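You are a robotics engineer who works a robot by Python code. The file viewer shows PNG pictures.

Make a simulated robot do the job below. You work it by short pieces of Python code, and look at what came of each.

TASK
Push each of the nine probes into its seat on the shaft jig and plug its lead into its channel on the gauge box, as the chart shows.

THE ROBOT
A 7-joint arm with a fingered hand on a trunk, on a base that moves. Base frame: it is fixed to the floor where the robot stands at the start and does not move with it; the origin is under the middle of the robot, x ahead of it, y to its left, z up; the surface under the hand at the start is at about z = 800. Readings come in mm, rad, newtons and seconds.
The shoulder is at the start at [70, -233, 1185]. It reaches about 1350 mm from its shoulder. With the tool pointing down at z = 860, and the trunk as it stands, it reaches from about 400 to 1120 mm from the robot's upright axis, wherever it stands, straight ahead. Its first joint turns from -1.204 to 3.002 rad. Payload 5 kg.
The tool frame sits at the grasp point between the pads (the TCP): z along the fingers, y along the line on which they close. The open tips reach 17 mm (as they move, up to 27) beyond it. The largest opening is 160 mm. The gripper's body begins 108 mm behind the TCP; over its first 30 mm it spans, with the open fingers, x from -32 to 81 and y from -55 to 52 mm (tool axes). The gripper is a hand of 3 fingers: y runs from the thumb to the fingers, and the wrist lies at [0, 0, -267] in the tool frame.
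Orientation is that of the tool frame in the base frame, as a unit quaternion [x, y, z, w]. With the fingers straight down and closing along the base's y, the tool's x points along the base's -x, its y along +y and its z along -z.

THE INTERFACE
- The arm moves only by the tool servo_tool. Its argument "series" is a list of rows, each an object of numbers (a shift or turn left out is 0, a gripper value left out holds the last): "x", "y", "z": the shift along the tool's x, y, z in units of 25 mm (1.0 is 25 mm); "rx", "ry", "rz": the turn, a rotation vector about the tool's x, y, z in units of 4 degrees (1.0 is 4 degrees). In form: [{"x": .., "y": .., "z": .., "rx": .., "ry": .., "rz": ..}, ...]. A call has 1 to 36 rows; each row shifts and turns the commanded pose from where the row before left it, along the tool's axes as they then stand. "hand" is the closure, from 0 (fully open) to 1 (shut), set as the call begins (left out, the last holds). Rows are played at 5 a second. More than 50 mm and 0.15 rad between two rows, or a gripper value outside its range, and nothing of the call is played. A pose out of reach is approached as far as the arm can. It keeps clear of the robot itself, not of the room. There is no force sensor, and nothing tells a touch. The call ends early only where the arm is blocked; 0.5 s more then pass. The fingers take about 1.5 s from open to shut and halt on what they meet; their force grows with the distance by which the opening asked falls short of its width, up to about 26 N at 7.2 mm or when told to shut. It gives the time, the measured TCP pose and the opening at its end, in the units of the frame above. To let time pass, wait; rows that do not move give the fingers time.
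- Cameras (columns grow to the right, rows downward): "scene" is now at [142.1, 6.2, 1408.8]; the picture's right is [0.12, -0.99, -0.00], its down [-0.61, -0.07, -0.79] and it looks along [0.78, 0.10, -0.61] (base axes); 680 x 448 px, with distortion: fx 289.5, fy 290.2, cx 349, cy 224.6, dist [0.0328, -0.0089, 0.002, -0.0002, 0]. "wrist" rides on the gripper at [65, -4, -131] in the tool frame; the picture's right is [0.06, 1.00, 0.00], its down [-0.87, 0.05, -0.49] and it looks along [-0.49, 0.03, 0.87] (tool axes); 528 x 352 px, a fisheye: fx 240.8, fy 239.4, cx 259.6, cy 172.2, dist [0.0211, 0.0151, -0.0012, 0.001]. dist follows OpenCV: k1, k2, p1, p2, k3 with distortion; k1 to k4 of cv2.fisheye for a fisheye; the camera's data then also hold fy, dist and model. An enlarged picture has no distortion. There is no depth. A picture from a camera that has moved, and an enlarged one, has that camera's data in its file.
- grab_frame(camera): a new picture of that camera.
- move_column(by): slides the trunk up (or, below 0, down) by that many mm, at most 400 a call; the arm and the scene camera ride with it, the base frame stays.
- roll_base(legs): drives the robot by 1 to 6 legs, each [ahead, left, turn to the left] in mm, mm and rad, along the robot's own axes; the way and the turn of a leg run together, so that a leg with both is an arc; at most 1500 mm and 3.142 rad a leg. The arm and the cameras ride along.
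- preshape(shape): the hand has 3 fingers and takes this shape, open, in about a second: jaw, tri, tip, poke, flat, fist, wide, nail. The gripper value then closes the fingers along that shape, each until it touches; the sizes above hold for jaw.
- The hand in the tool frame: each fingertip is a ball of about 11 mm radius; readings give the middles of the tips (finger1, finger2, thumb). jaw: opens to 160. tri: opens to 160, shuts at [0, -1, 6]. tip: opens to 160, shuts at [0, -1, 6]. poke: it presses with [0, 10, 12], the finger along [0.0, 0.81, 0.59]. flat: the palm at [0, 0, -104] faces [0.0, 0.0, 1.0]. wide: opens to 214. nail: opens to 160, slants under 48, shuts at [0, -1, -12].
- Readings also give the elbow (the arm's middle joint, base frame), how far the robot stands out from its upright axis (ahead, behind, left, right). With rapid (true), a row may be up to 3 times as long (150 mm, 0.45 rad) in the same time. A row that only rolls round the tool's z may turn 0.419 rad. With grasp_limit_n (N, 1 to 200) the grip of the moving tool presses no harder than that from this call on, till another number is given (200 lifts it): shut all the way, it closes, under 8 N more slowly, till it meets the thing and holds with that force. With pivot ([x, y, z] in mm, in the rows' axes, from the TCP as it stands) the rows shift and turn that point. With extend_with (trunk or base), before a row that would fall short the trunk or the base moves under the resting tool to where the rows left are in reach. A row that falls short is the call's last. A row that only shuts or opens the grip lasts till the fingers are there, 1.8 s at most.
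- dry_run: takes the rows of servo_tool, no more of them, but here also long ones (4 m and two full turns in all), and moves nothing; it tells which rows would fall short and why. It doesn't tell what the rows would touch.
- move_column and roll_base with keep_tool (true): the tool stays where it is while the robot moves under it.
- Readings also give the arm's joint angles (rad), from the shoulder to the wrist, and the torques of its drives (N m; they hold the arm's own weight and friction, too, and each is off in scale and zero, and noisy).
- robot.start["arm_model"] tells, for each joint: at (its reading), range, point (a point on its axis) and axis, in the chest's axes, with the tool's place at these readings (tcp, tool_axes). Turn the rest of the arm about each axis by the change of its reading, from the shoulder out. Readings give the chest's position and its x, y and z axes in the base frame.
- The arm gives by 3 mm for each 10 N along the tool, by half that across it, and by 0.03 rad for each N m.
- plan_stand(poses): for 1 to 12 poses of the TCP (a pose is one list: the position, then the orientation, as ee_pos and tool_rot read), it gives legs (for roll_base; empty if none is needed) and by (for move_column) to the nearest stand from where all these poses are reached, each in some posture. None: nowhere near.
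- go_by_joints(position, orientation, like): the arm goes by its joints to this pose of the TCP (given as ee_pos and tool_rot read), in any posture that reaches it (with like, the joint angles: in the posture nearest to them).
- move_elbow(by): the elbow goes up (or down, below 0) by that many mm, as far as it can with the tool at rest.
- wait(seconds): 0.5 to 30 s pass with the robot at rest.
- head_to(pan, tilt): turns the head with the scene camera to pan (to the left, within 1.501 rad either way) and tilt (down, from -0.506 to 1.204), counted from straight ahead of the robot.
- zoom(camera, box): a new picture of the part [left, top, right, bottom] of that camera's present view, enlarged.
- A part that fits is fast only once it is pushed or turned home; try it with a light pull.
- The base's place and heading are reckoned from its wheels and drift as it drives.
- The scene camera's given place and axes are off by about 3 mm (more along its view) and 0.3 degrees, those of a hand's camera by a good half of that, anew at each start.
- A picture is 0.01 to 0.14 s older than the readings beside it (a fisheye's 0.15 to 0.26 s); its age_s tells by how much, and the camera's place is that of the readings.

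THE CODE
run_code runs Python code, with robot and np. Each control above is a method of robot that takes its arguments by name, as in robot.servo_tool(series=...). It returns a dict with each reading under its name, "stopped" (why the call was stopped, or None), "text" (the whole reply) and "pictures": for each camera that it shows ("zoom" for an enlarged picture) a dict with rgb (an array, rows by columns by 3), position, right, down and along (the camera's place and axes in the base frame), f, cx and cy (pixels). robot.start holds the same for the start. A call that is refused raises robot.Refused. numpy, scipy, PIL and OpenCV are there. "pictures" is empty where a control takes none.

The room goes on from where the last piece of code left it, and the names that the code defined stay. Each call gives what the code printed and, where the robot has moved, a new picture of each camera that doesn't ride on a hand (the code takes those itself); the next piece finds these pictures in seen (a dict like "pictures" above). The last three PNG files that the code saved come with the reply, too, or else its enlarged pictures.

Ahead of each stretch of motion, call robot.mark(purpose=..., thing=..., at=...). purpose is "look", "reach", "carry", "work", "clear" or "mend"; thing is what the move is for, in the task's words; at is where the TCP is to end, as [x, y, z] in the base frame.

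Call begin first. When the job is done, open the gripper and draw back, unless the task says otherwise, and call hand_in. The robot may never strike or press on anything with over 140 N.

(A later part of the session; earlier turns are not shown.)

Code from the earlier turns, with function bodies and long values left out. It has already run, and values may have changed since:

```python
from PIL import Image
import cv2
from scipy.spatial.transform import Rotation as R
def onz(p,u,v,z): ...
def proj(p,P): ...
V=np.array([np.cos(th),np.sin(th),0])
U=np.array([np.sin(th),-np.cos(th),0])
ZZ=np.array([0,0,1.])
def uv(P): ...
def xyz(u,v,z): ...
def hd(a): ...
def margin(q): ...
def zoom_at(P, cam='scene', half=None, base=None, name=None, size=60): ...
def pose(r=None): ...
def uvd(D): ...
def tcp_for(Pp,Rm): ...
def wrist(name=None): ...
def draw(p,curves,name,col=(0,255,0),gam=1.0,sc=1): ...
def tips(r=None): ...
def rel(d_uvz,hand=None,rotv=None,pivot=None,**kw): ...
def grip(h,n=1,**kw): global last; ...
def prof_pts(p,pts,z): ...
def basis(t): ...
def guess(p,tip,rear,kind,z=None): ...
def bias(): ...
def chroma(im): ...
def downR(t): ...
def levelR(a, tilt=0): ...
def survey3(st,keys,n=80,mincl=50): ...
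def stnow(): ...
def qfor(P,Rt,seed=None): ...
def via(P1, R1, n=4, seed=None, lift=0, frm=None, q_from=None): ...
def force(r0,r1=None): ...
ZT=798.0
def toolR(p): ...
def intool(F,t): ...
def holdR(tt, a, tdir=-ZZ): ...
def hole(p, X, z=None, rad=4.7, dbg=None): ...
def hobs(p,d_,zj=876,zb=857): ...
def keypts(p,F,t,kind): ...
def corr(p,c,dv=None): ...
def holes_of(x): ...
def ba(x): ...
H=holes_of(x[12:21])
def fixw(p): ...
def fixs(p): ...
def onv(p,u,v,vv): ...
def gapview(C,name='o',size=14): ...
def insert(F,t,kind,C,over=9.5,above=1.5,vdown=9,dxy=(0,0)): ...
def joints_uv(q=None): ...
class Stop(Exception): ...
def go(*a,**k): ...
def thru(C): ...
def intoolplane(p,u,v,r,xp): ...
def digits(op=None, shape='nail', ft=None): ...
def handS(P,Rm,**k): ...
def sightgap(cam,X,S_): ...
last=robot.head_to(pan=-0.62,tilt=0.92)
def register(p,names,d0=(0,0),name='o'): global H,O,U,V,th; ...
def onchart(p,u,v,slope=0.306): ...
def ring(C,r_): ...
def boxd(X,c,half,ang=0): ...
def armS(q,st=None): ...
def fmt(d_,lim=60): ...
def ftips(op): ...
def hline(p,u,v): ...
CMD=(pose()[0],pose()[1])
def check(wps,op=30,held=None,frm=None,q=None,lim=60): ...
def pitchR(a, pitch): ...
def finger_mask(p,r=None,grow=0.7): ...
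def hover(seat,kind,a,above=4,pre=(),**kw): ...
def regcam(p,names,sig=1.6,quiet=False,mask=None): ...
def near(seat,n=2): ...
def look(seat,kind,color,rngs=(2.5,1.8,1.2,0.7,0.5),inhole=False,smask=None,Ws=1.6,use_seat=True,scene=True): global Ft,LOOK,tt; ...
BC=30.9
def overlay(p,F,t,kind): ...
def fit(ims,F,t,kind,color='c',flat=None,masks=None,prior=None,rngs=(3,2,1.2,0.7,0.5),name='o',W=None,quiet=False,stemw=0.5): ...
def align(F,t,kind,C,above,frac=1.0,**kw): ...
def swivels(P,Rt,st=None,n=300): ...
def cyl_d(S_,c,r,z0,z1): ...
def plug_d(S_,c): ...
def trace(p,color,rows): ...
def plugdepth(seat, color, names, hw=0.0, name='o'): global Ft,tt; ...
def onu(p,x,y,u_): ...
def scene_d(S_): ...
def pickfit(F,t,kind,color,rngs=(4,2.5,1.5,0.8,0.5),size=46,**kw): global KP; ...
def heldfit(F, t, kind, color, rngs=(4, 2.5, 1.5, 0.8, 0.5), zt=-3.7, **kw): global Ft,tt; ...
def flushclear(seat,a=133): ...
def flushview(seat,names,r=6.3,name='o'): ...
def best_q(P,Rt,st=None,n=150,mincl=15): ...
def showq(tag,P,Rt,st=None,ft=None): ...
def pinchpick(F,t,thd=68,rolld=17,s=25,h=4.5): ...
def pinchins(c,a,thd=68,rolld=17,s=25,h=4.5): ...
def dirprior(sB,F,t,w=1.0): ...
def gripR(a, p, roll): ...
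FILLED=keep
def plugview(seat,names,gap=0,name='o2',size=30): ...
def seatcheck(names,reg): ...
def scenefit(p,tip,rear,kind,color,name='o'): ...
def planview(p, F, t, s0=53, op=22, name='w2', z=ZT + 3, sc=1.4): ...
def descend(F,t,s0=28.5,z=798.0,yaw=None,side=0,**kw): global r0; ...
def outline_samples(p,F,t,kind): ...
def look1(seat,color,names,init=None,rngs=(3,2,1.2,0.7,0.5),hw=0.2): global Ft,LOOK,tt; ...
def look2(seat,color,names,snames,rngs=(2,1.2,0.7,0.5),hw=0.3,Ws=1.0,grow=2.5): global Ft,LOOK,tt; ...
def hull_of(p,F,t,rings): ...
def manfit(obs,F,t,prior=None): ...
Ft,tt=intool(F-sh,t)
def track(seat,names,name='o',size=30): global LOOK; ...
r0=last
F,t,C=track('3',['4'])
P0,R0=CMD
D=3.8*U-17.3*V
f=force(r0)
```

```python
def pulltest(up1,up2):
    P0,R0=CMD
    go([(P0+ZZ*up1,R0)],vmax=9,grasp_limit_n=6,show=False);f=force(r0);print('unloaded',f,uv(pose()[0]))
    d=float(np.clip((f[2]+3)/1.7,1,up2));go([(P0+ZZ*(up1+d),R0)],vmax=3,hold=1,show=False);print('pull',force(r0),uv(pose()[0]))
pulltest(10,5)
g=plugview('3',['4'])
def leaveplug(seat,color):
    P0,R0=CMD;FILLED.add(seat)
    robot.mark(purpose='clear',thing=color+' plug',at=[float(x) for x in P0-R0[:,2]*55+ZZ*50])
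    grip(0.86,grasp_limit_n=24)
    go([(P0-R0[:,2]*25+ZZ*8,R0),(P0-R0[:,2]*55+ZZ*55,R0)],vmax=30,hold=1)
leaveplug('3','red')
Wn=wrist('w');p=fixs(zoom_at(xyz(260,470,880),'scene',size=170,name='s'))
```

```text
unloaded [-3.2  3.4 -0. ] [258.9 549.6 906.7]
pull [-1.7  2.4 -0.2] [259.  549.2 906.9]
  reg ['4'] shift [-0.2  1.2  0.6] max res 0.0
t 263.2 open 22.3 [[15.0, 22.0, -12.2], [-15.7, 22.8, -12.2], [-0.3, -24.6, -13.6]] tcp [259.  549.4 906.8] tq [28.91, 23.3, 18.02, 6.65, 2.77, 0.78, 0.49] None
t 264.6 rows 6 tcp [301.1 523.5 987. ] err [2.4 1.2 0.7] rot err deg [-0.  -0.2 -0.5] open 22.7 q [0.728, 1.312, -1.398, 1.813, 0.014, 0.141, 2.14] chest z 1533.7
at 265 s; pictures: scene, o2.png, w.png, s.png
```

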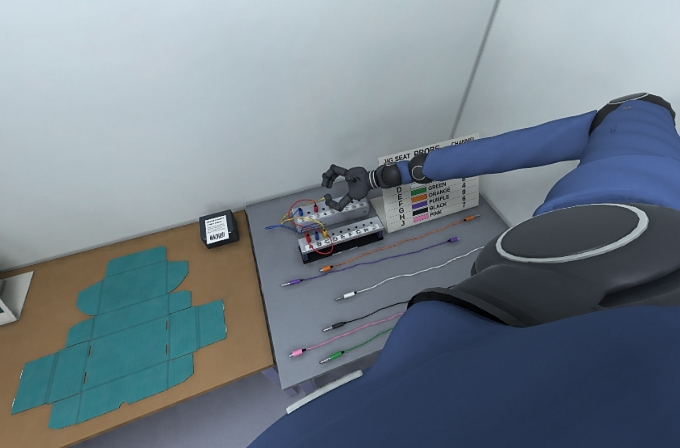

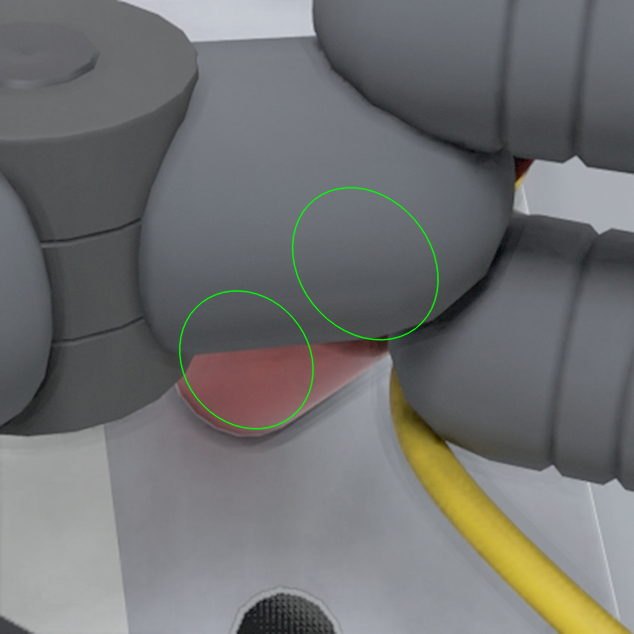

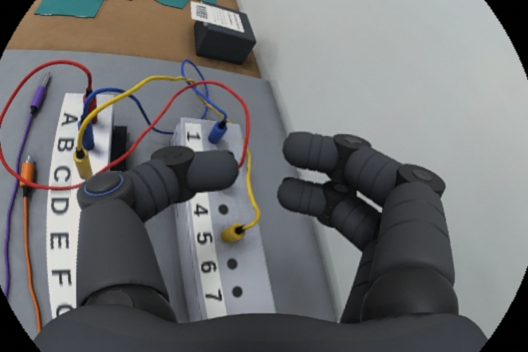

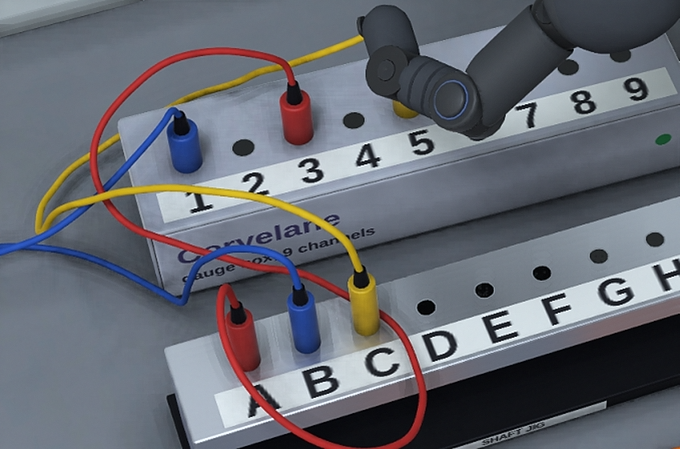

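```python
seatcheck('ABC13',list('24DEFGH'))
p=fixs(zoom_at(xyz(240,212,804),'scene',size=70));draw(p,[],'s',gam=0.9,sc=1)
```

```text
reg ['2', '4', 'D', 'E', 'F', 'G', 'H'] shift [-0.1 -0.3  0.4] max res 0.6
A red F-hole [-0.   0.  -0.2] lean [-0.1  0.1]
B blue F-hole [ 0.1 -0.  -0.1] lean [0.2 0.1]
C yellow F-hole [-0.  -0.  -0.2] lean [0.4 0.1]
1 blue F-hole [ 0.3  0.  -0.1] lean [-1.1  0. ]
3 red F-hole [0.3 0.  0.2] lean [-0.7  0.1]
at 265 s; pictures: t.png, o.png, s.png
```

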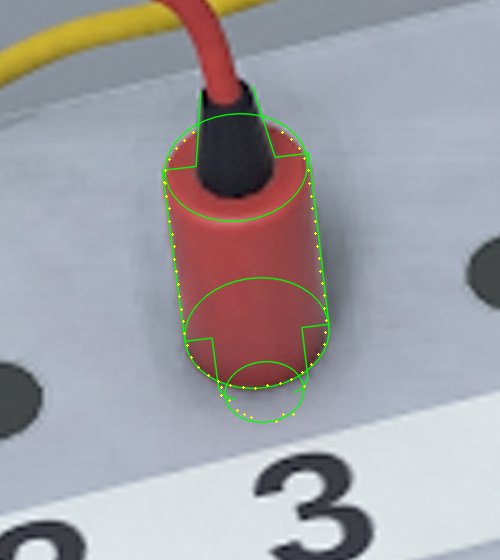

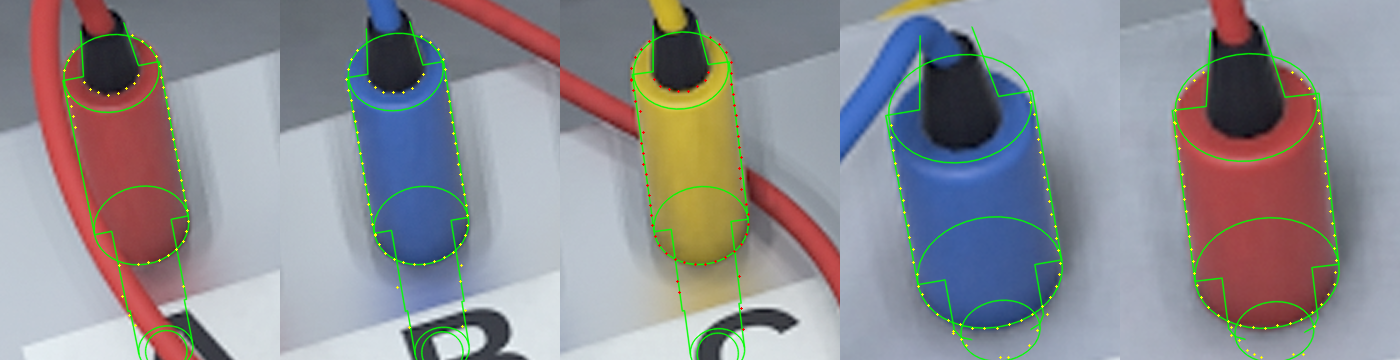

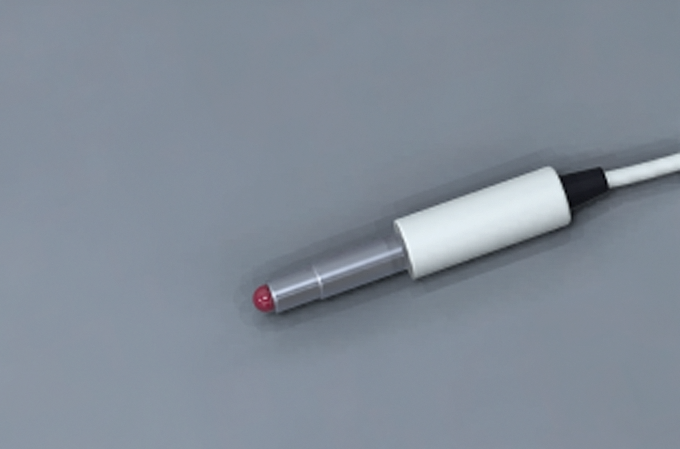

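```python
Fq,tq=scenefit(p,(253,300),(606,178),'probe','white')
def reach(F,t,s0,z,lift=40,n=4,up=70,pre=(),op=23):
    Pg=F-t*s0;Pg[2]=z;Rg=downR(t)
    frm=pre[-1] if pre else None;qa=qfor(*pre[-1])[0] if pre else np.array(last['joint angles'])
    seed=np.array([1.0,1.0,-1.8,1.8,-0.8,-0.2,0.0]);best=None
    for q7 in (-2,-1,0,1,2):
        seed[6]=q7;q,e=qfor(Pg,Rg,seed)
        if e<1 and q[2]<0 and (best is None or margin(q)>margin(best)): best=q
    w_,qb=via(Pg+ZZ*up,Rg,n=n,seed=best,lift=lift,frm=frm,q_from=qa);wps=list(pre)+w_+[(Pg,Rg)]
    check(wps,op=op,lim=100);return wps,Pg
wps,Pg=reach(Fq,tq,28.5,838,lift=95)
for P_,R_ in wps: print(uv(P_).round(),np.round(uvd(R_[:,2]),2),np.round(uvd(R_[:,0]),2))
```

```text
fit F [253.8 200.4 804.3] t [-1.0, 0.005, -0.0] yaw 179.7 n [208] ball [28] rms 0.15
rows 27 hand {'table': 40, 'jig': 93, 'chart': 80, 'probes': 70, 'plugs': 84} arm {'side': 100, 'chart': 101, 'prop': 120} joint margin 0.19 q end [0.96, 1.01, -1.7, 2.14, -1.16, -0.61, -0.28] elbow [ 689.  206. 1343.]
[ 295.  442. 1038.] [-0.7  0.2 -0.7] [-0.6 -0.7  0.4]
[ 291.  361. 1042.] [-0.5  0.1 -0.8] [-0.1 -1.   0. ]
[286. 281. 999.] [-0.3 -0.1 -1. ] [ 0.6 -0.8 -0.1]
[282. 200. 908.] [ 0.  0. -1.] [ 1. -0.  0.]
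[282. 200. 838.] [ 0.  0. -1.] [ 1. -0.  0.]
at 265 s; pictures: o.png
```

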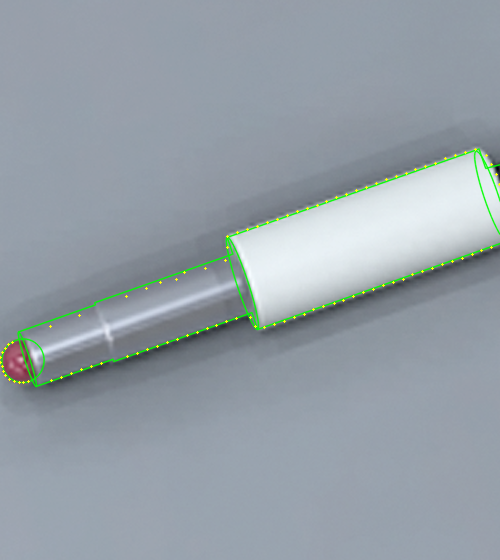

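```python
robot.mark(purpose='reach',thing='white probe',at=[float(Pg[0]),float(Pg[1]),799.0])
go(wps,hold=1,wmax=0.148)
Fq,tq=pickfit(Fq,tq,'probe','white')
descend(Fq,tq,s0=29.5,z=798.6)
draw(fixw(zoom_at(pose()[0],'wrist',size=50)),[],'w2',gam=0.8,sc=1)
```

```text
t 270.0 rows 26 tcp [283.4 202.4 836.8] err [ 1.1  2.2 -1.2] rot err deg [ 0.2 -0.1  0.2] open 22.7 q [0.97, 1.014, -1.702, 2.154, -1.166, -0.614, -0.272] chest z 1533.5
fit F [256.1 199.9 804.3] t [-1.0, 0.005, -0.0] yaw 179.7 n [181] ball [17] rms 0.11
t 271.5 rows 6 tcp [285.7 198.6 798.4] err [1.2 1.  0.8] rot err deg [ 0.3 -0.1  0.2] open 22.9 q [0.913, 1.002, -1.709, 2.089, -1.084, -0.641, -0.354] chest z 1533.8
force [-0.  -0.8  4.9] off [ 0.1 -1.1 -5.9]
at 272 s; pictures: scene, o.png, w2.png
```

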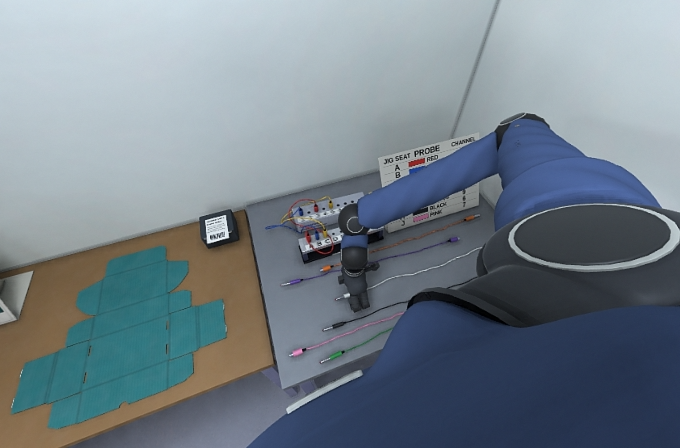

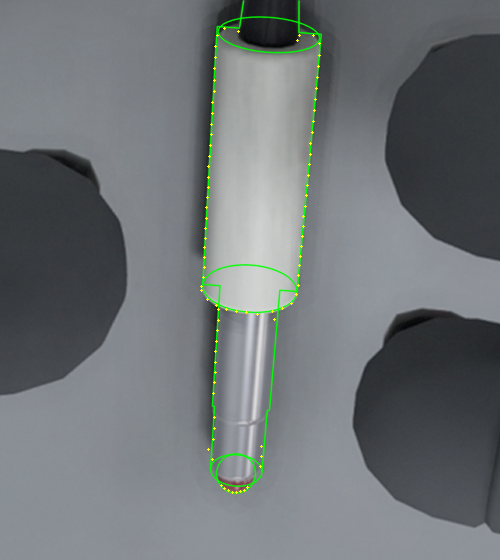

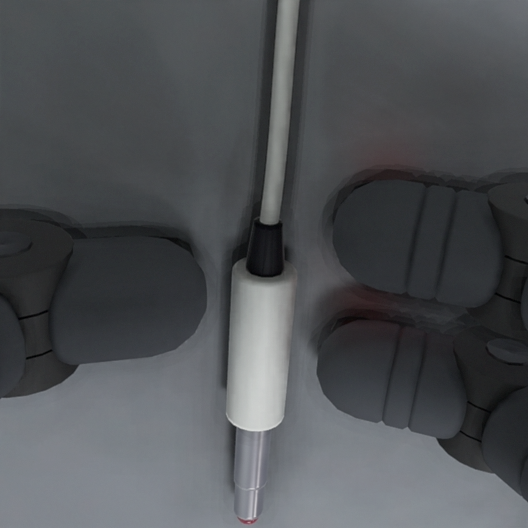

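```python
def takeprobe(seat,color,d=(0,0,38)):
    global F,t
    grip(1.0,n=4,grasp_limit_n=5)
    robot.mark(purpose='carry',thing='%s probe to seat %s'%(color,seat),at=[float(x) for x in H[seat]+ZZ*65])
    rel([0,0,16],vmax=8,ease=False,show=False)
    rel([d[0],d[1],d[2]-16],vmax=12,hold=1,grasp_limit_n=24);print(last['fingertips'])
    P,Rm=pose();F,t=heldfit(P+Rm@np.array([-29,-1.5,-4.5]),Rm@np.array([-0.993,-0.12,-0.02]),'probe',color,zt=-4.5)
takeprobe('D','white')
```

```text
t 272.8 open 6.4 [[15.5, 11.7, -11.7], [-15.0, 13.2, -11.7], [0.2, -16.5, -12.7]] tcp [285.8 198.9 798.6] tq [26.61, 12.9, 12.29, 8.39, 0.16, -0.08, 0.48] None
t 275.8 rows 5 tcp [286.6 199.2 833.9] err [ 2.   1.6 -1.7] rot err deg [-0.2 -0.   0.1] open 3.6 q [0.953, 1.014, -1.689, 2.15, -1.173, -0.62, -0.274] chest z 1533.7
[[14.7, 11.4, -12.3], [-15.8, 13.0, -11.9], [-0.1, -14.6, -14.1]]
fit F [251.1 201.1 839.3] t [-0.995, 0.099, 0.026] yaw 174.3 n [140] ball [12] rms 0.13
in tool: F [-35.5  -1.8  -5.5] t [-0.995, -0.095, -0.029] roll -5.5 tilt -1.6 dist [('11.8', 's 51.0'), ('14.6', 's 20.8'), ('18.8', 's 33.7')]
at 276 s; pictures: scene, o.png
```

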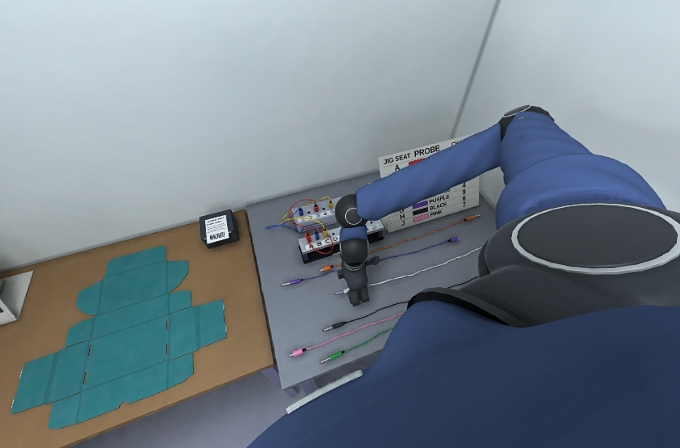

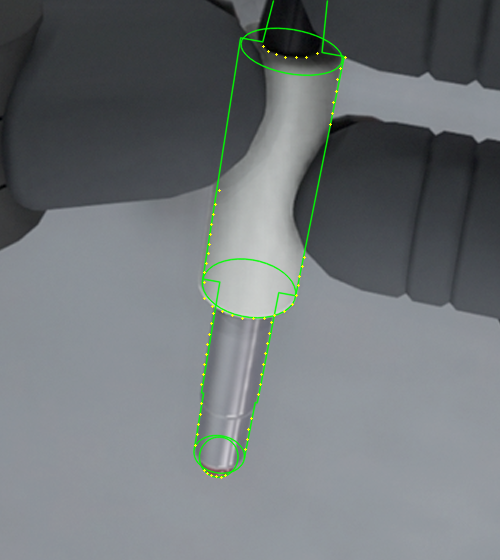

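```python
QI=[0.534,1.107,-1.735,1.784,1.03,0.11,2.368]
def carryprobe(seat,a=133,above=5,lift=55,n=4,run=True):
    hv=hover(seat,'probe',a,above=above);Pa=hv[0][0]+ZZ*25-hd(a)*8
    w_,qb=via(Pa,hv[0][1],n=n,seed=QI,lift=lift);wps=w_+hv[1:]
    check(wps,op=4,lim=60)
    if run: go(wps,hold=2,wmax=0.148);print(uv(last['elbow']))
    return wps
wps=carryprobe('D',run=False)
for P_,R_ in wps: print(uv(P_).round(),np.round(uvd(R_[:,2]),2),np.round(uvd(R_[:,0]),2),'tip',uv(P_+R_@(Ft+tt*34)).round())
```

```text
rows 31 hand {'table': 41, 'jig': 47, 'probes': 22} arm {'table': 93, 'side': 81, 'jig': 115} joint margin 0.32 q end [0.34, 1.13, -1.5, 1.76, 0.97, 0.21, 2.46] elbow [ 769.   50. 1281.]
[286. 250. 917.] [-0.4 -0.  -0.9] [ 0.4 -0.9 -0.2] tip [262. 314. 933.]
[288. 303. 971.] [-0.7  0.2 -0.7] [-0.4 -0.9  0.2] tip [325. 361. 961.]
[289. 356. 997.] [-0.8  0.5 -0.4] [-0.6 -0.4  0.7] tip [334. 375. 947.]
[291. 409. 996.] [-0.7  0.7  0. ] [-0.1 -0.1  1. ] tip [295. 407. 926.]
[285. 415. 949.] [-0.7  0.7  0. ] [-0.1 -0.1  1. ] tip [290. 412. 879.]
at 276 s; pictures: none, as the robot has not moved
```

```python
wps=carryprobe('D',lift=75)
F,t,C=look('D','probe','white')
p=fixs(zoom_at(xyz(400,330,850),'scene',size=330,name='s'))
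```

```text
rows 31 hand {'table': 42, 'jig': 47, 'probes': 22} arm {'table': 93, 'side': 78, 'jig': 115} joint margin 0.32 q end [0.37, 1.13, -1.53, 1.76, 0.98, 0.2, 2.47] elbow [ 768.   55. 1283.]
t 282.1 rows 31 tcp [286.6 415.4 949.3] err [1.2 0.8 0.3] rot err deg [ 0.3 -0.1 -0.1] open 3.5 q [0.38, 1.14, -1.538, 1.773, 0.986, 0.194, 2.457] chest z 1532.8
[ 768.4   52.3 1286.9]
  reg ['D', 'E', 'F'] shift [-1.5  0.2 -1.2] max res 0.8
  reg ['E', 'F', '2', '4', '6', '7', '8', '9'] shift [-0.1 -0.5  0.8] max res 0.9
fit F [292.  409.6 916.4] t [0.017, -0.06, -0.998] yaw -73.8 n [43, 40] ball [0, 0] rms 0.22
in tool: F [-31.4  -1.9 -10.2] t [-0.989, -0.12, -0.09] roll -6.9 tilt -5.2 dist [('8.9', 's 46.5'), ('13.3', 's 17.1'), ('17.6', 's 29.1')]
tip-hole [ 2.8 -4.2  7.3] lean [ 1.  -3.4]
at 282 s; pictures: scene, o.png, s.png
```

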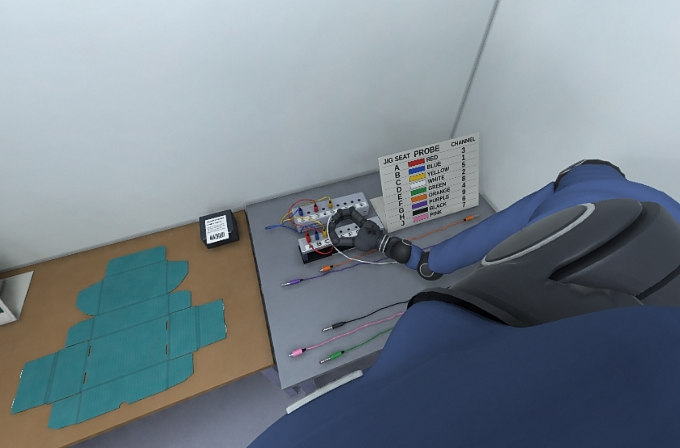

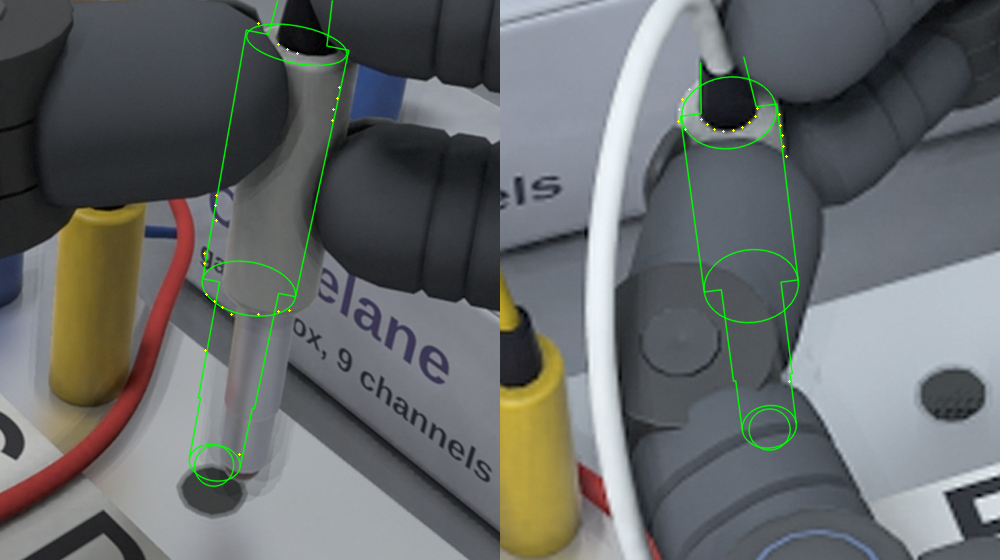

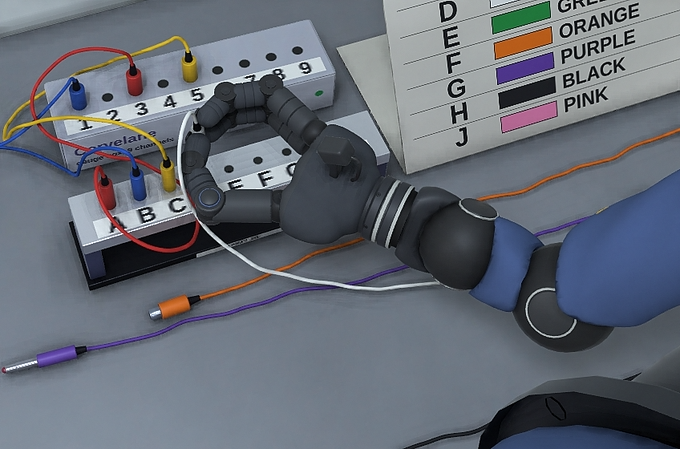

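```python
(kB,sB),ms,sh=LOOK
def stretch(p,name,box=None,sc=2,lo=None,hi=None,curves=()):
    im=p['rgb'].astype(float);H_,W_=im.shape[:2];box=box or (0,0,W_,H_);c=im[box[1]:box[3],box[0]:box[2]]
    lo=np.percentile(c,3) if lo is None else lo;hi=np.percentile(c,99.5) if hi is None else hi
    c=np.clip((c-lo)/(hi-lo),0,1);c=cv2.resize((c*255).astype(np.uint8),None,fx=sc,fy=sc,interpolation=cv2.INTER_CUBIC)
    for cv_ in curves: cv2.polylines(c,[np.round(((np.array(cv_)-box[:2]+0.5)*sc-0.5)*16).astype(np.int32).reshape(-1,1,2)],False,(0,255,0),1,cv2.LINE_AA,4)
    Image.fromarray(c).save(name+'.png')
stretch(kB,'w2',box=(130,40,400,480),sc=2)
stretch(sB,'s',box=(230,50,450,330),sc=3)
```

```text
at 282 s; pictures: w2.png, s.png
```

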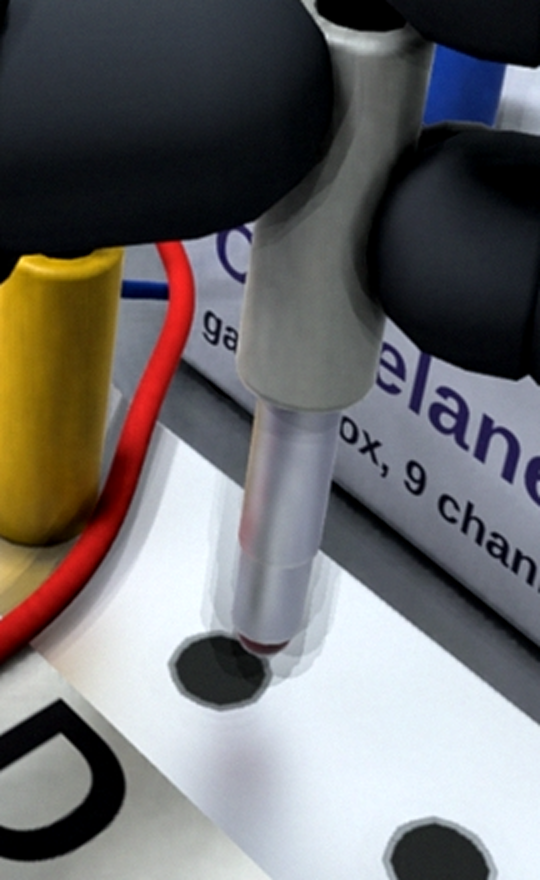

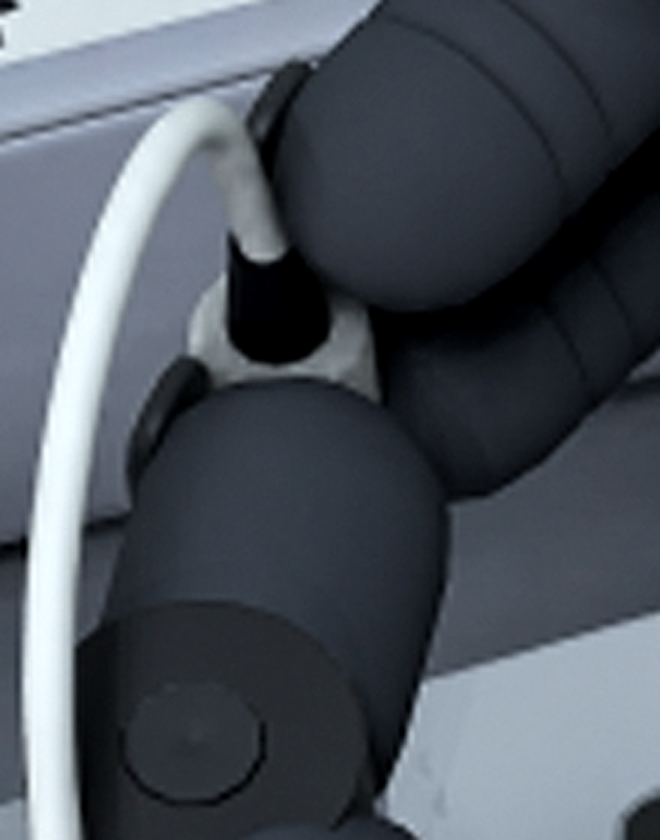

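```python
PB=[(0,6.3),(35,6.3),(36,5.3)];PS1=[(-19.5,4),(0,4)];PS2=[(-30.3,3.7),(-19.5,3.7)];PBall=[(-BC-2.8*np.sin(x),2.8*np.cos(x)) for x in np.linspace(-1.2,1.5,10)]
cv_=lambda L_,o,sc:(np.array(L_,float)+0.5)/sc-0.5+np.array(o)
w=lambda L_:cv_(L_,(130,40),2);s_=lambda L_:cv_(L_,(230,50),3)
P,Rm=pose()
F,t=manfit([(kB,PB,w([(252,230),(244,300),(237,360),(434,50),(424,120),(384,325),(378,365),(250,392),(280,408),(310,412),(345,407),(368,392)]),1),
 (kB,PS1,w([(255,410),(247,470),(240,530),(338,420),(330,480),(322,540)]),1),(kB,PS2,w([(235,590),(233,615),(313,580),(308,615)]),1),(kB,PBall,w([(262,655),(250,652),(275,653)]),1),
 (sB,PB,s_([(188,340),(200,305),(368,315),(376,355),(381,395)]),1.5),(sB,[(36,3.6),(46,2.8)],s_([(227,330),(240,355),(278,366),(320,348),(331,320),(229,270)]),1)],P+Rm@np.array([-35,-1.8,-5.5])+sh,Rm@np.array([-0.995,-0.095,-0.029]))
Ft,tt=intool(F-sh,t);print('tip-hole',uvd(F+t*33.7-C),'lean',np.degrees(uvd(t)[:2]).round(1))
stretch(kB,'w2',box=(130,40,400,480),sc=2,curves=overlay(kB,F,t,'probe'));stretch(sB,'s',box=(230,50,450,330),sc=3,curves=overlay(sB,F,t,'probe'))
```

```text
rms 0.27
in tool: F [-32.7   0.9  -8.6] t [-0.996, -0.071, -0.06] roll -4.1 tilt -3.4 dist [('8.7', 's 47.3'), ('11.8', 's 17.5'), ('19.2', 's 31.0')]
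tip-hole [4.4 0.9 6.2] lean [ 1.9 -0.3]
at 282 s; pictures: w2.png, s.png
```

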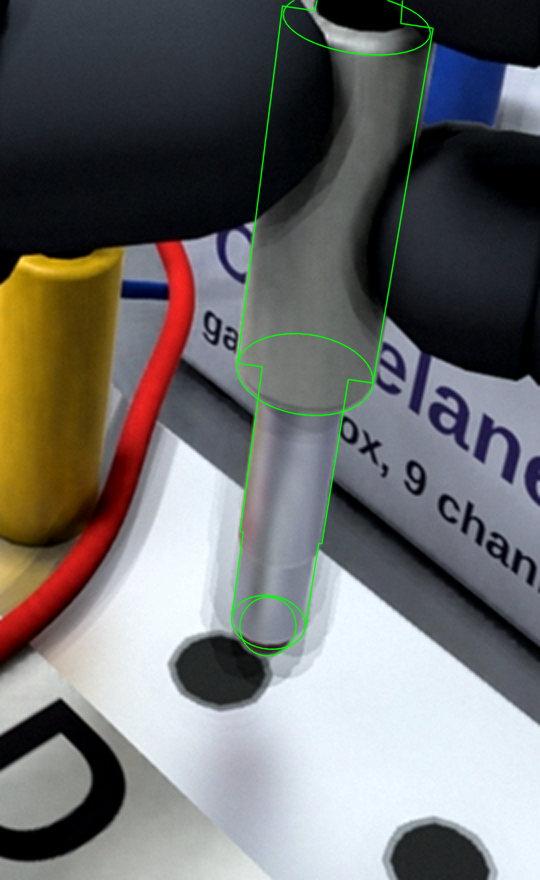

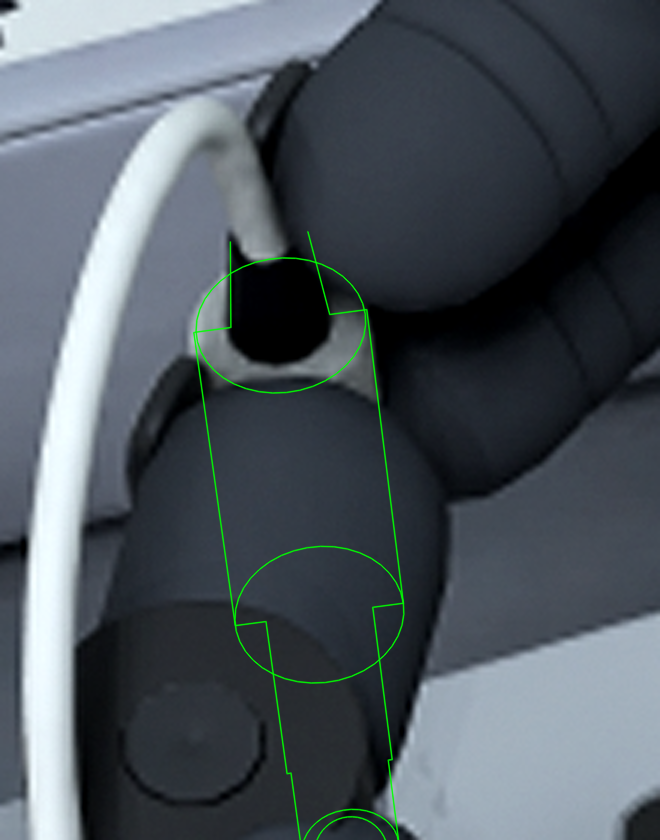

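```python
def trackprobe(seat,names,name='w2'):
    global LOOK
    P,Rm=pose();Wn=wrist()
    wide=fixw(zoom_at(H[seat]+ZZ*12,'wrist',base=Wn,size=70));wide=regcam(wide,names,mask=finger_mask(wide,grow=4));sh=wide.get('shift',np.zeros(3))
    F=P+Rm@Ft+sh;t=Rm@tt;k=fixw(zoom_at(F-sh+t*22,'wrist',base=Wn,size=26));k['position']=k['position']+sh
    stretch(k,name,sc=1.5,curves=overlay(k,F,t,'probe')+[proj(k,ring(H[seat],4.7))]);LOOK=([k],[None],sh)
    print('tip-hole',uvd(F+t*33.7-H[seat]),'lean',np.degrees(uvd(t)[:2]).round(1));return F,t,H[seat]
align(F,t,'probe',C,3.0,frac=0.5,hold=2,vmax=8)
F,t,C=trackprobe('D',['E','F'])
```

```text
shift [-4.4 -0.9 -3.2] turn 1.0
t 283.0 rows 4 tcp [284.1 414.4 946.4] err [1.9 0.8 0.5] rot err deg [ 0.  -0.2 -0.2] open 3.5 q [0.374, 1.127, -1.534, 1.761, 0.995, 0.202, 2.464] chest z 1532.8
  reg ['E', 'F'] shift [-1.3  1.   0.5] max res 0.2
tip-hole [1.3 0.8 4.9] lean [ 1.3 -0.1]
at 283 s; pictures: scene, w2.png
```

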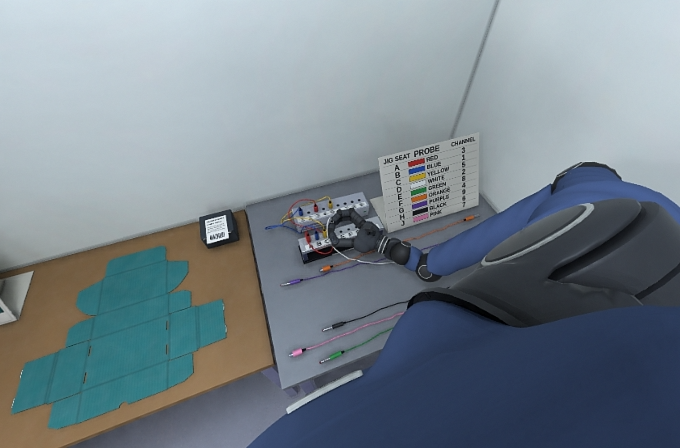

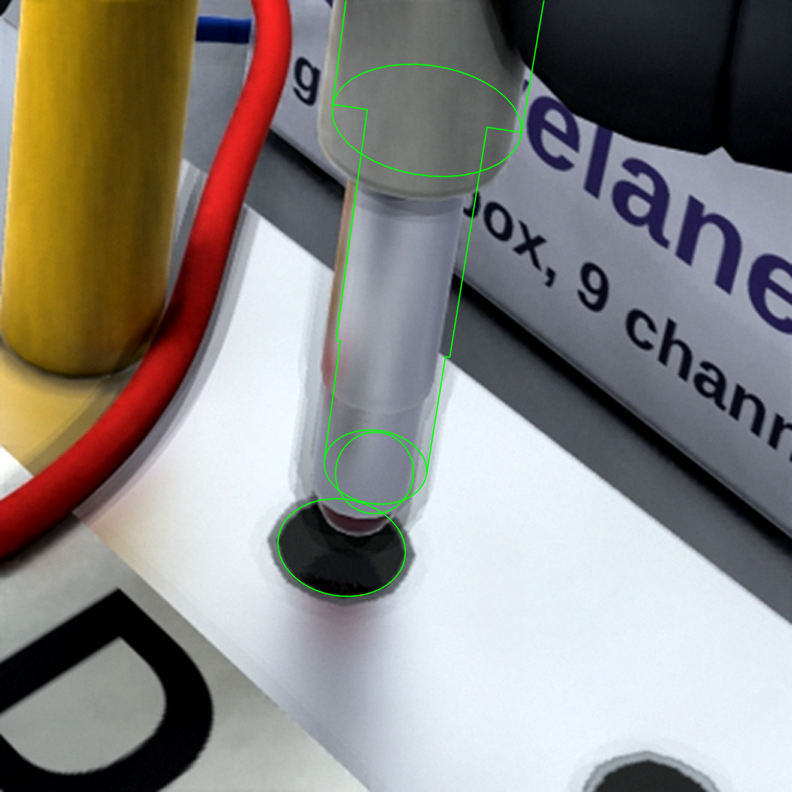

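```python
robot.mark(purpose='work',thing='push white probe into seat D',at=[float(x) for x in pose()[0]-ZZ*37])
r0=last;P0,R0=CMD;D=-0.7*U-0.4*V
go([(P0+D,R0),(P0+D-ZZ*0.5,R0),(P0+D-ZZ*10,R0)],vmax=4,hold=1)
print(force(r0))
g=gapview(H['D'],size=25)
r_=robot.grab_frame(camera='wrist');print([k_ for k_ in r_ if k_!='pictures'],r_['text'][:600])
```

```text
t 284.3 rows 6 tcp [282.8 413.6 935.6] err [ 1.3  0.4 -0.3] rot err deg [ 0.  -0.1 -0.1] open 3.5 q [0.365, 1.112, -1.531, 1.738, 0.998, 0.209, 2.468] chest z 1532.8
[-0.6  0.8 -0. ]
['stopped', 'text', 'taken'] taken
at 284 s; pictures: scene, o.png
```

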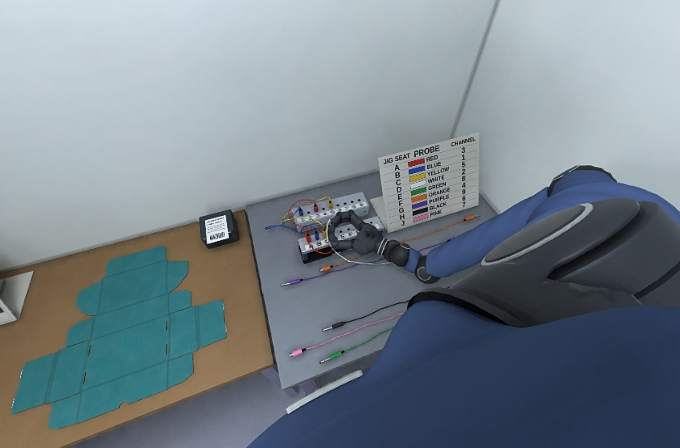

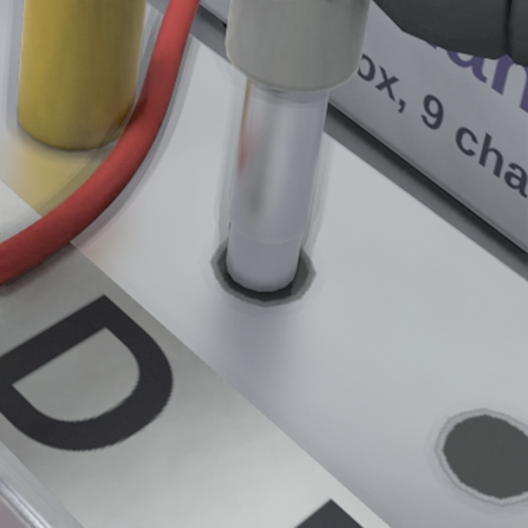

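```python
def pushprobe(seat,names,stroke=28.5,pitch=0):
    P0,R0=CMD;a=np.degrees(np.arctan2(R0[:,2]@V,R0[:,2]@U))
    R1=R.from_rotvec(np.cross(ZZ,hd(a))*np.radians(pitch)).as_matrix()@R0
    print('pitch %.1f'%np.degrees(np.arcsin(R1[2,2])),fmt(scene_d(handS(P0-ZZ*(stroke-2),R1,ft=last['fingertips'])),30))
    go([(P0-ZZ*14,R0),(P0-ZZ*stroke,R1)],vmax=7,hold=0);f=force(r0);print(f)
    if f[2]<19: go([(P0-ZZ*(stroke+float(np.clip((23-f[2])/2,2,7.5))),R1)],vmax=3,hold=1);print(force(r0))
    flushview(seat,names)
pushprobe('D',['E','F'],pitch=1.0)
```

```text
pitch 1.4 {'jig': 8, 'probes': 11}
t 285.8 rows 6 tcp [284.1 415.1 912.4] err [2.6 1.9 5. ] rot err deg [ 0.5 -0.4 -0.4] open 3.8 q [0.365, 1.08, -1.545, 1.682, 1.012, 0.222, 2.487] chest z 1534.4
[ 2.9 -3.4 15.1]
t 286.7 rows 4 tcp [283.5 415.1 910. ] err [2.  1.9 6.5] rot err deg [ 0.4 -0.5 -0.3] open 3.8 q [0.361, 1.075, -1.545, 1.674, 1.012, 0.223, 2.489] chest z 1534.5
[ 1.7 -1.6 16.1]
  reg ['E', 'F'] shift [ 0.1  0.7 -0.6] max res 0.1
at 287 s; pictures: scene, o.png
```

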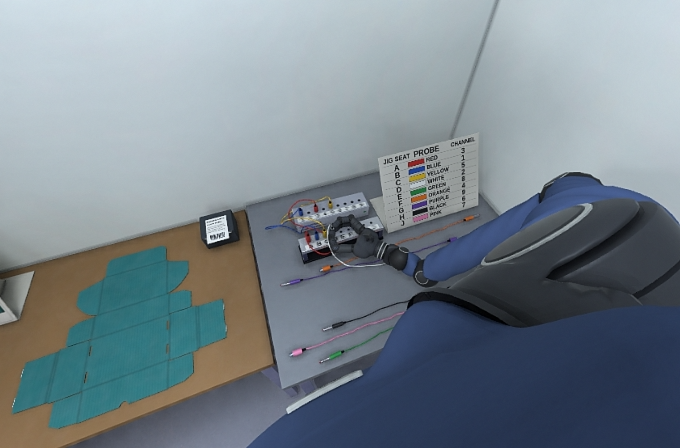

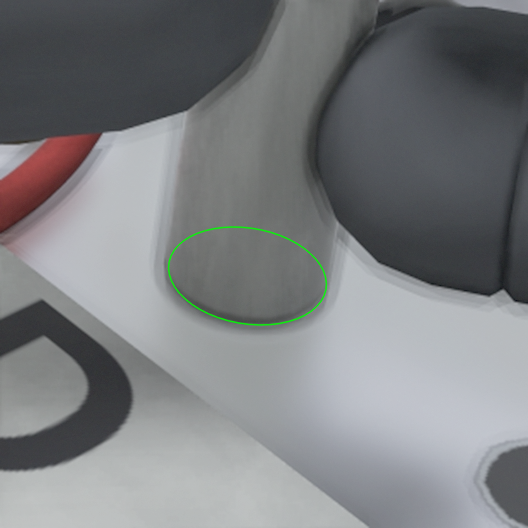

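```python
rel([0,0,-4],vmax=3,hold=1);print(force(r0))
flushview('D',['E','F'],r=6.6)
pulltest(9,4)
flushview('D',['E','F'],r=6.6,name='o2')
```

```text
t 287.6 rows 4 tcp [283.  415.4 909.2] err [1.5 2.2 9.7] rot err deg [ 0.5 -0.6 -0.1] open 3.8 q [0.361, 1.072, -1.541, 1.669, 1.014, 0.227, 2.491] chest z 1535.4
[ 2.1 -1.6 25.2]
  reg ['E', 'F'] shift [-1.1  0.2 -0.4] max res 0.2
unloaded [ 2.2 -0.1  2.4] [285.8 414.4 910.1]
pull [ 2.9 -1.3 -5.7] [284.1 413.7 910. ]
  reg ['E', 'F'] shift [-1.   0.4 -1.8] max res 0.3
at 290 s; pictures: scene, o.png, o2.png
```

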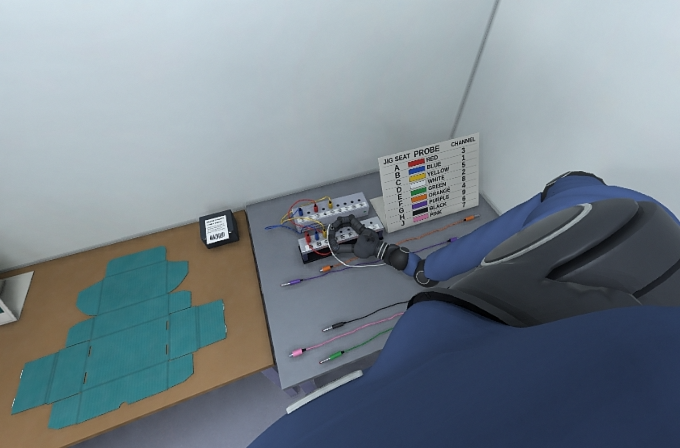

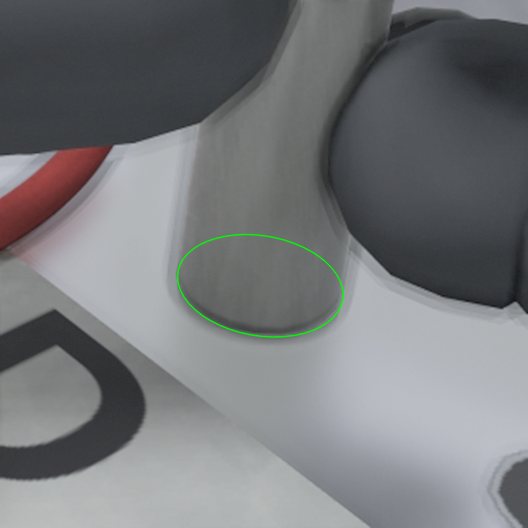

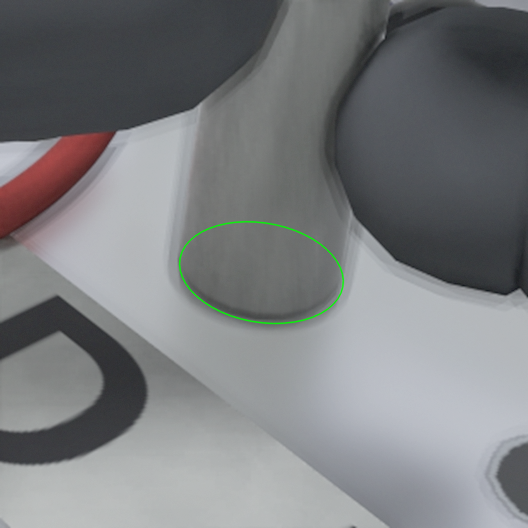

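```python
def leaveprobe(seat,color,a=133,up=90):
    P0,R0=CMD;FILLED.add(seat)
    robot.mark(purpose='clear',thing=color+' probe',at=[float(x) for x in P0-hd(a)*50+ZZ*up])
    grip(0.84,grasp_limit_n=24)
    go([(P0-hd(a)*42+ZZ*6,R0),(P0-hd(a)*52+ZZ*up,R0)],hold=1)
leaveprobe('D','white')
p=fixs(zoom_at(xyz(520,280,830),'scene',size=420,name='s'));Wn=wrist('w')
```

```text
t 290.7 open 24.8 [[15.1, 22.9, -11.1], [-14.2, 23.9, -12.1], [-0.3, -25.1, -12.6]] tcp [283.5 414.6 910.9] tq [17.88, 27.51, 10.63, 8.89, 2.96, 0.9, 0.4] None
t 292.0 rows 6 tcp [ 318.8  376.6 1003.6] err [1.9 1.5 2. ] rot err deg [-0.1 -0.   0.1] open 24.8 q [0.344, 1.265, -1.538, 1.922, 1.0, 0.195, 2.435] chest z 1533.5
at 292 s; pictures: scene, s.png, w.png
```

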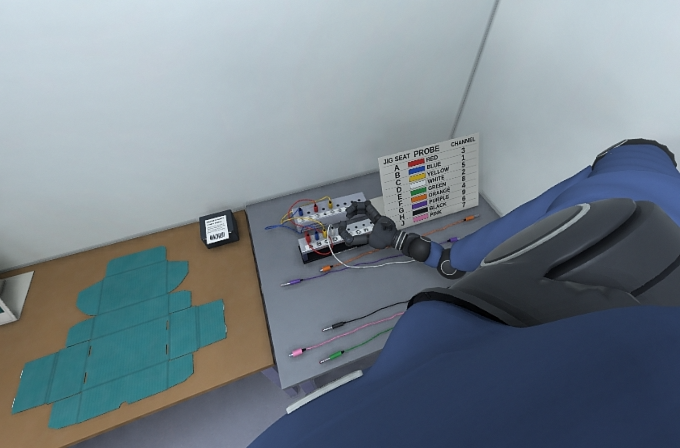

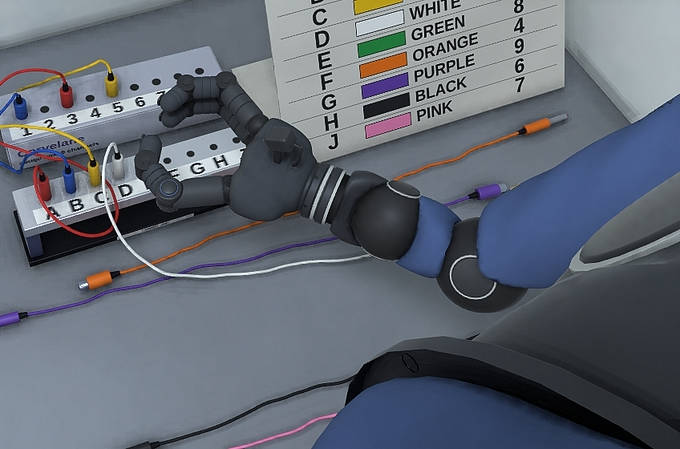

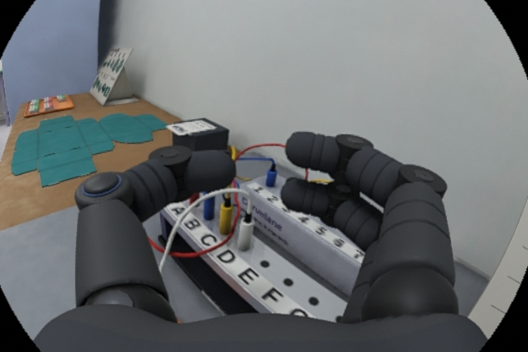

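```python
print([uv(onz(p,*x,ZT+2)).round().tolist() for x in [(250,272),(310,262),(365,257)]])
P1=xyz(545,225,925);R1=downR(hd(-5))
w_,qb=via(P1,R1,n=3,lift=25);check(w_+[(xyz(610,220,850),R1)],op=23,lim=80)
```

```text
[[404.0, 272.0, 800.0], [478.0, 259.0, 800.0], [543.0, 242.0, 800.0]]
rows 16 hand {'table': 53} arm {'side': 55} joint margin 0.36 q end [0.51, 1.54, -1.33, 1.99, -0.81, -0.32, 2.23] elbow [ 850.    8. 1495.]
at 292 s; pictures: none, as the robot has not moved
```

```python
robot.mark(purpose='reach',thing='white plug',at=[float(x) for x in xyz(610,225,802)])
go(w_,hand=0.86,hold=1,wmax=0.148);print(uv(last['elbow']))
Wn=wrist('w');k=fixw(zoom_at(xyz(640,225,800),'wrist',base=Wn,size=120,name='w2'))
```

```text
t 295.5 rows 15 tcp [548.2 225.2 924.7] err [ 3.2  0.2 -0.3] rot err deg [ 0.2 -0.3 -0.3] open 21.3 q [0.555, 1.546, -1.185, 2.157, -1.031, -0.36, 2.433] chest z 1534.3
[ 845.4    9.5 1501.8]
at 295 s; pictures: scene, w.png, w2.png
```

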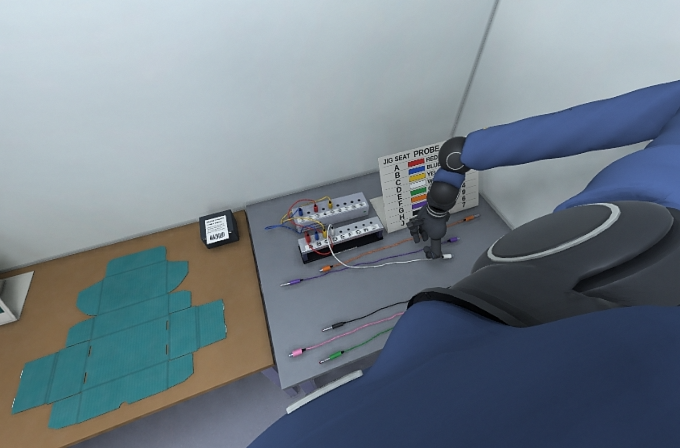

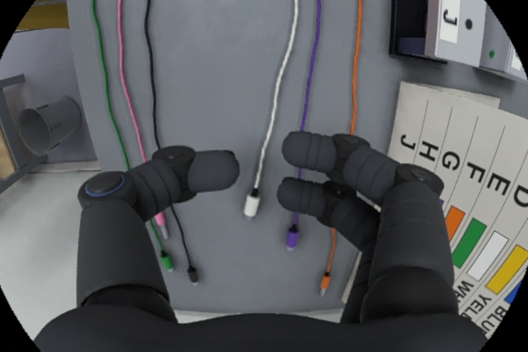

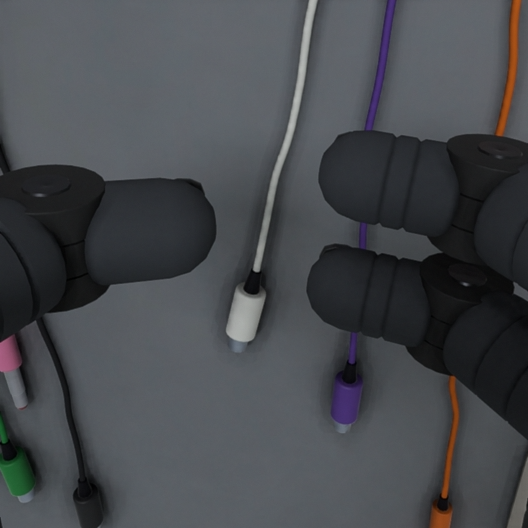

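```python
Fp,tp=guess(k,(238,350),(256,271),'plug');Fp,tp=pickfit(Fp,tp,'plug','white',stemw=1)
Pg=Fp-tp*53;Pg[2]=845;Rg=downR(tp)
check([(Pg+ZZ*35-U*10,Rg),(Pg,Rg)],op=22,lim=80)
go([(Pg+ZZ*35-U*10,Rg),(Pg,Rg)],hold=1);print(uv(last['elbow']))
Fp,tp=pickfit(Fp,tp,'plug','white',stemw=1,name='o2')
k=fixw(zoom_at(Pg-ZZ*40,'wrist',size=70));planview(k,Fp,tp,sc=1)
```

```text
fit F [682.8 211.2 806. ] t [0.969, -0.245, 0.0] yaw -14.2 n [139] ball [0] rms 0.12
rows 5 hand {'table': 47} arm {'side': 64} joint margin 0.38 q end [0.45, 1.55, -1.28, 1.95, -0.79, -0.29, 2.36] elbow [ 851.    5. 1499.]
t 297.1 rows 6 tcp [632.8 224.5 843.4] err [ 1.4  0.4 -1.6] rot err deg [ 0.2 -0.2  0. ] open 21.3 q [0.445, 1.557, -1.262, 1.963, -0.796, -0.3, 2.365] chest z 1534.3
[ 850.1   -1.  1499.9]
fit F [683.1 209.5 806. ] t [0.969, -0.248, 0.0] yaw -14.3 n [150] ball [0] rms 0.14
at 297 s; pictures: scene, o.png, o2.png, w2.png
```

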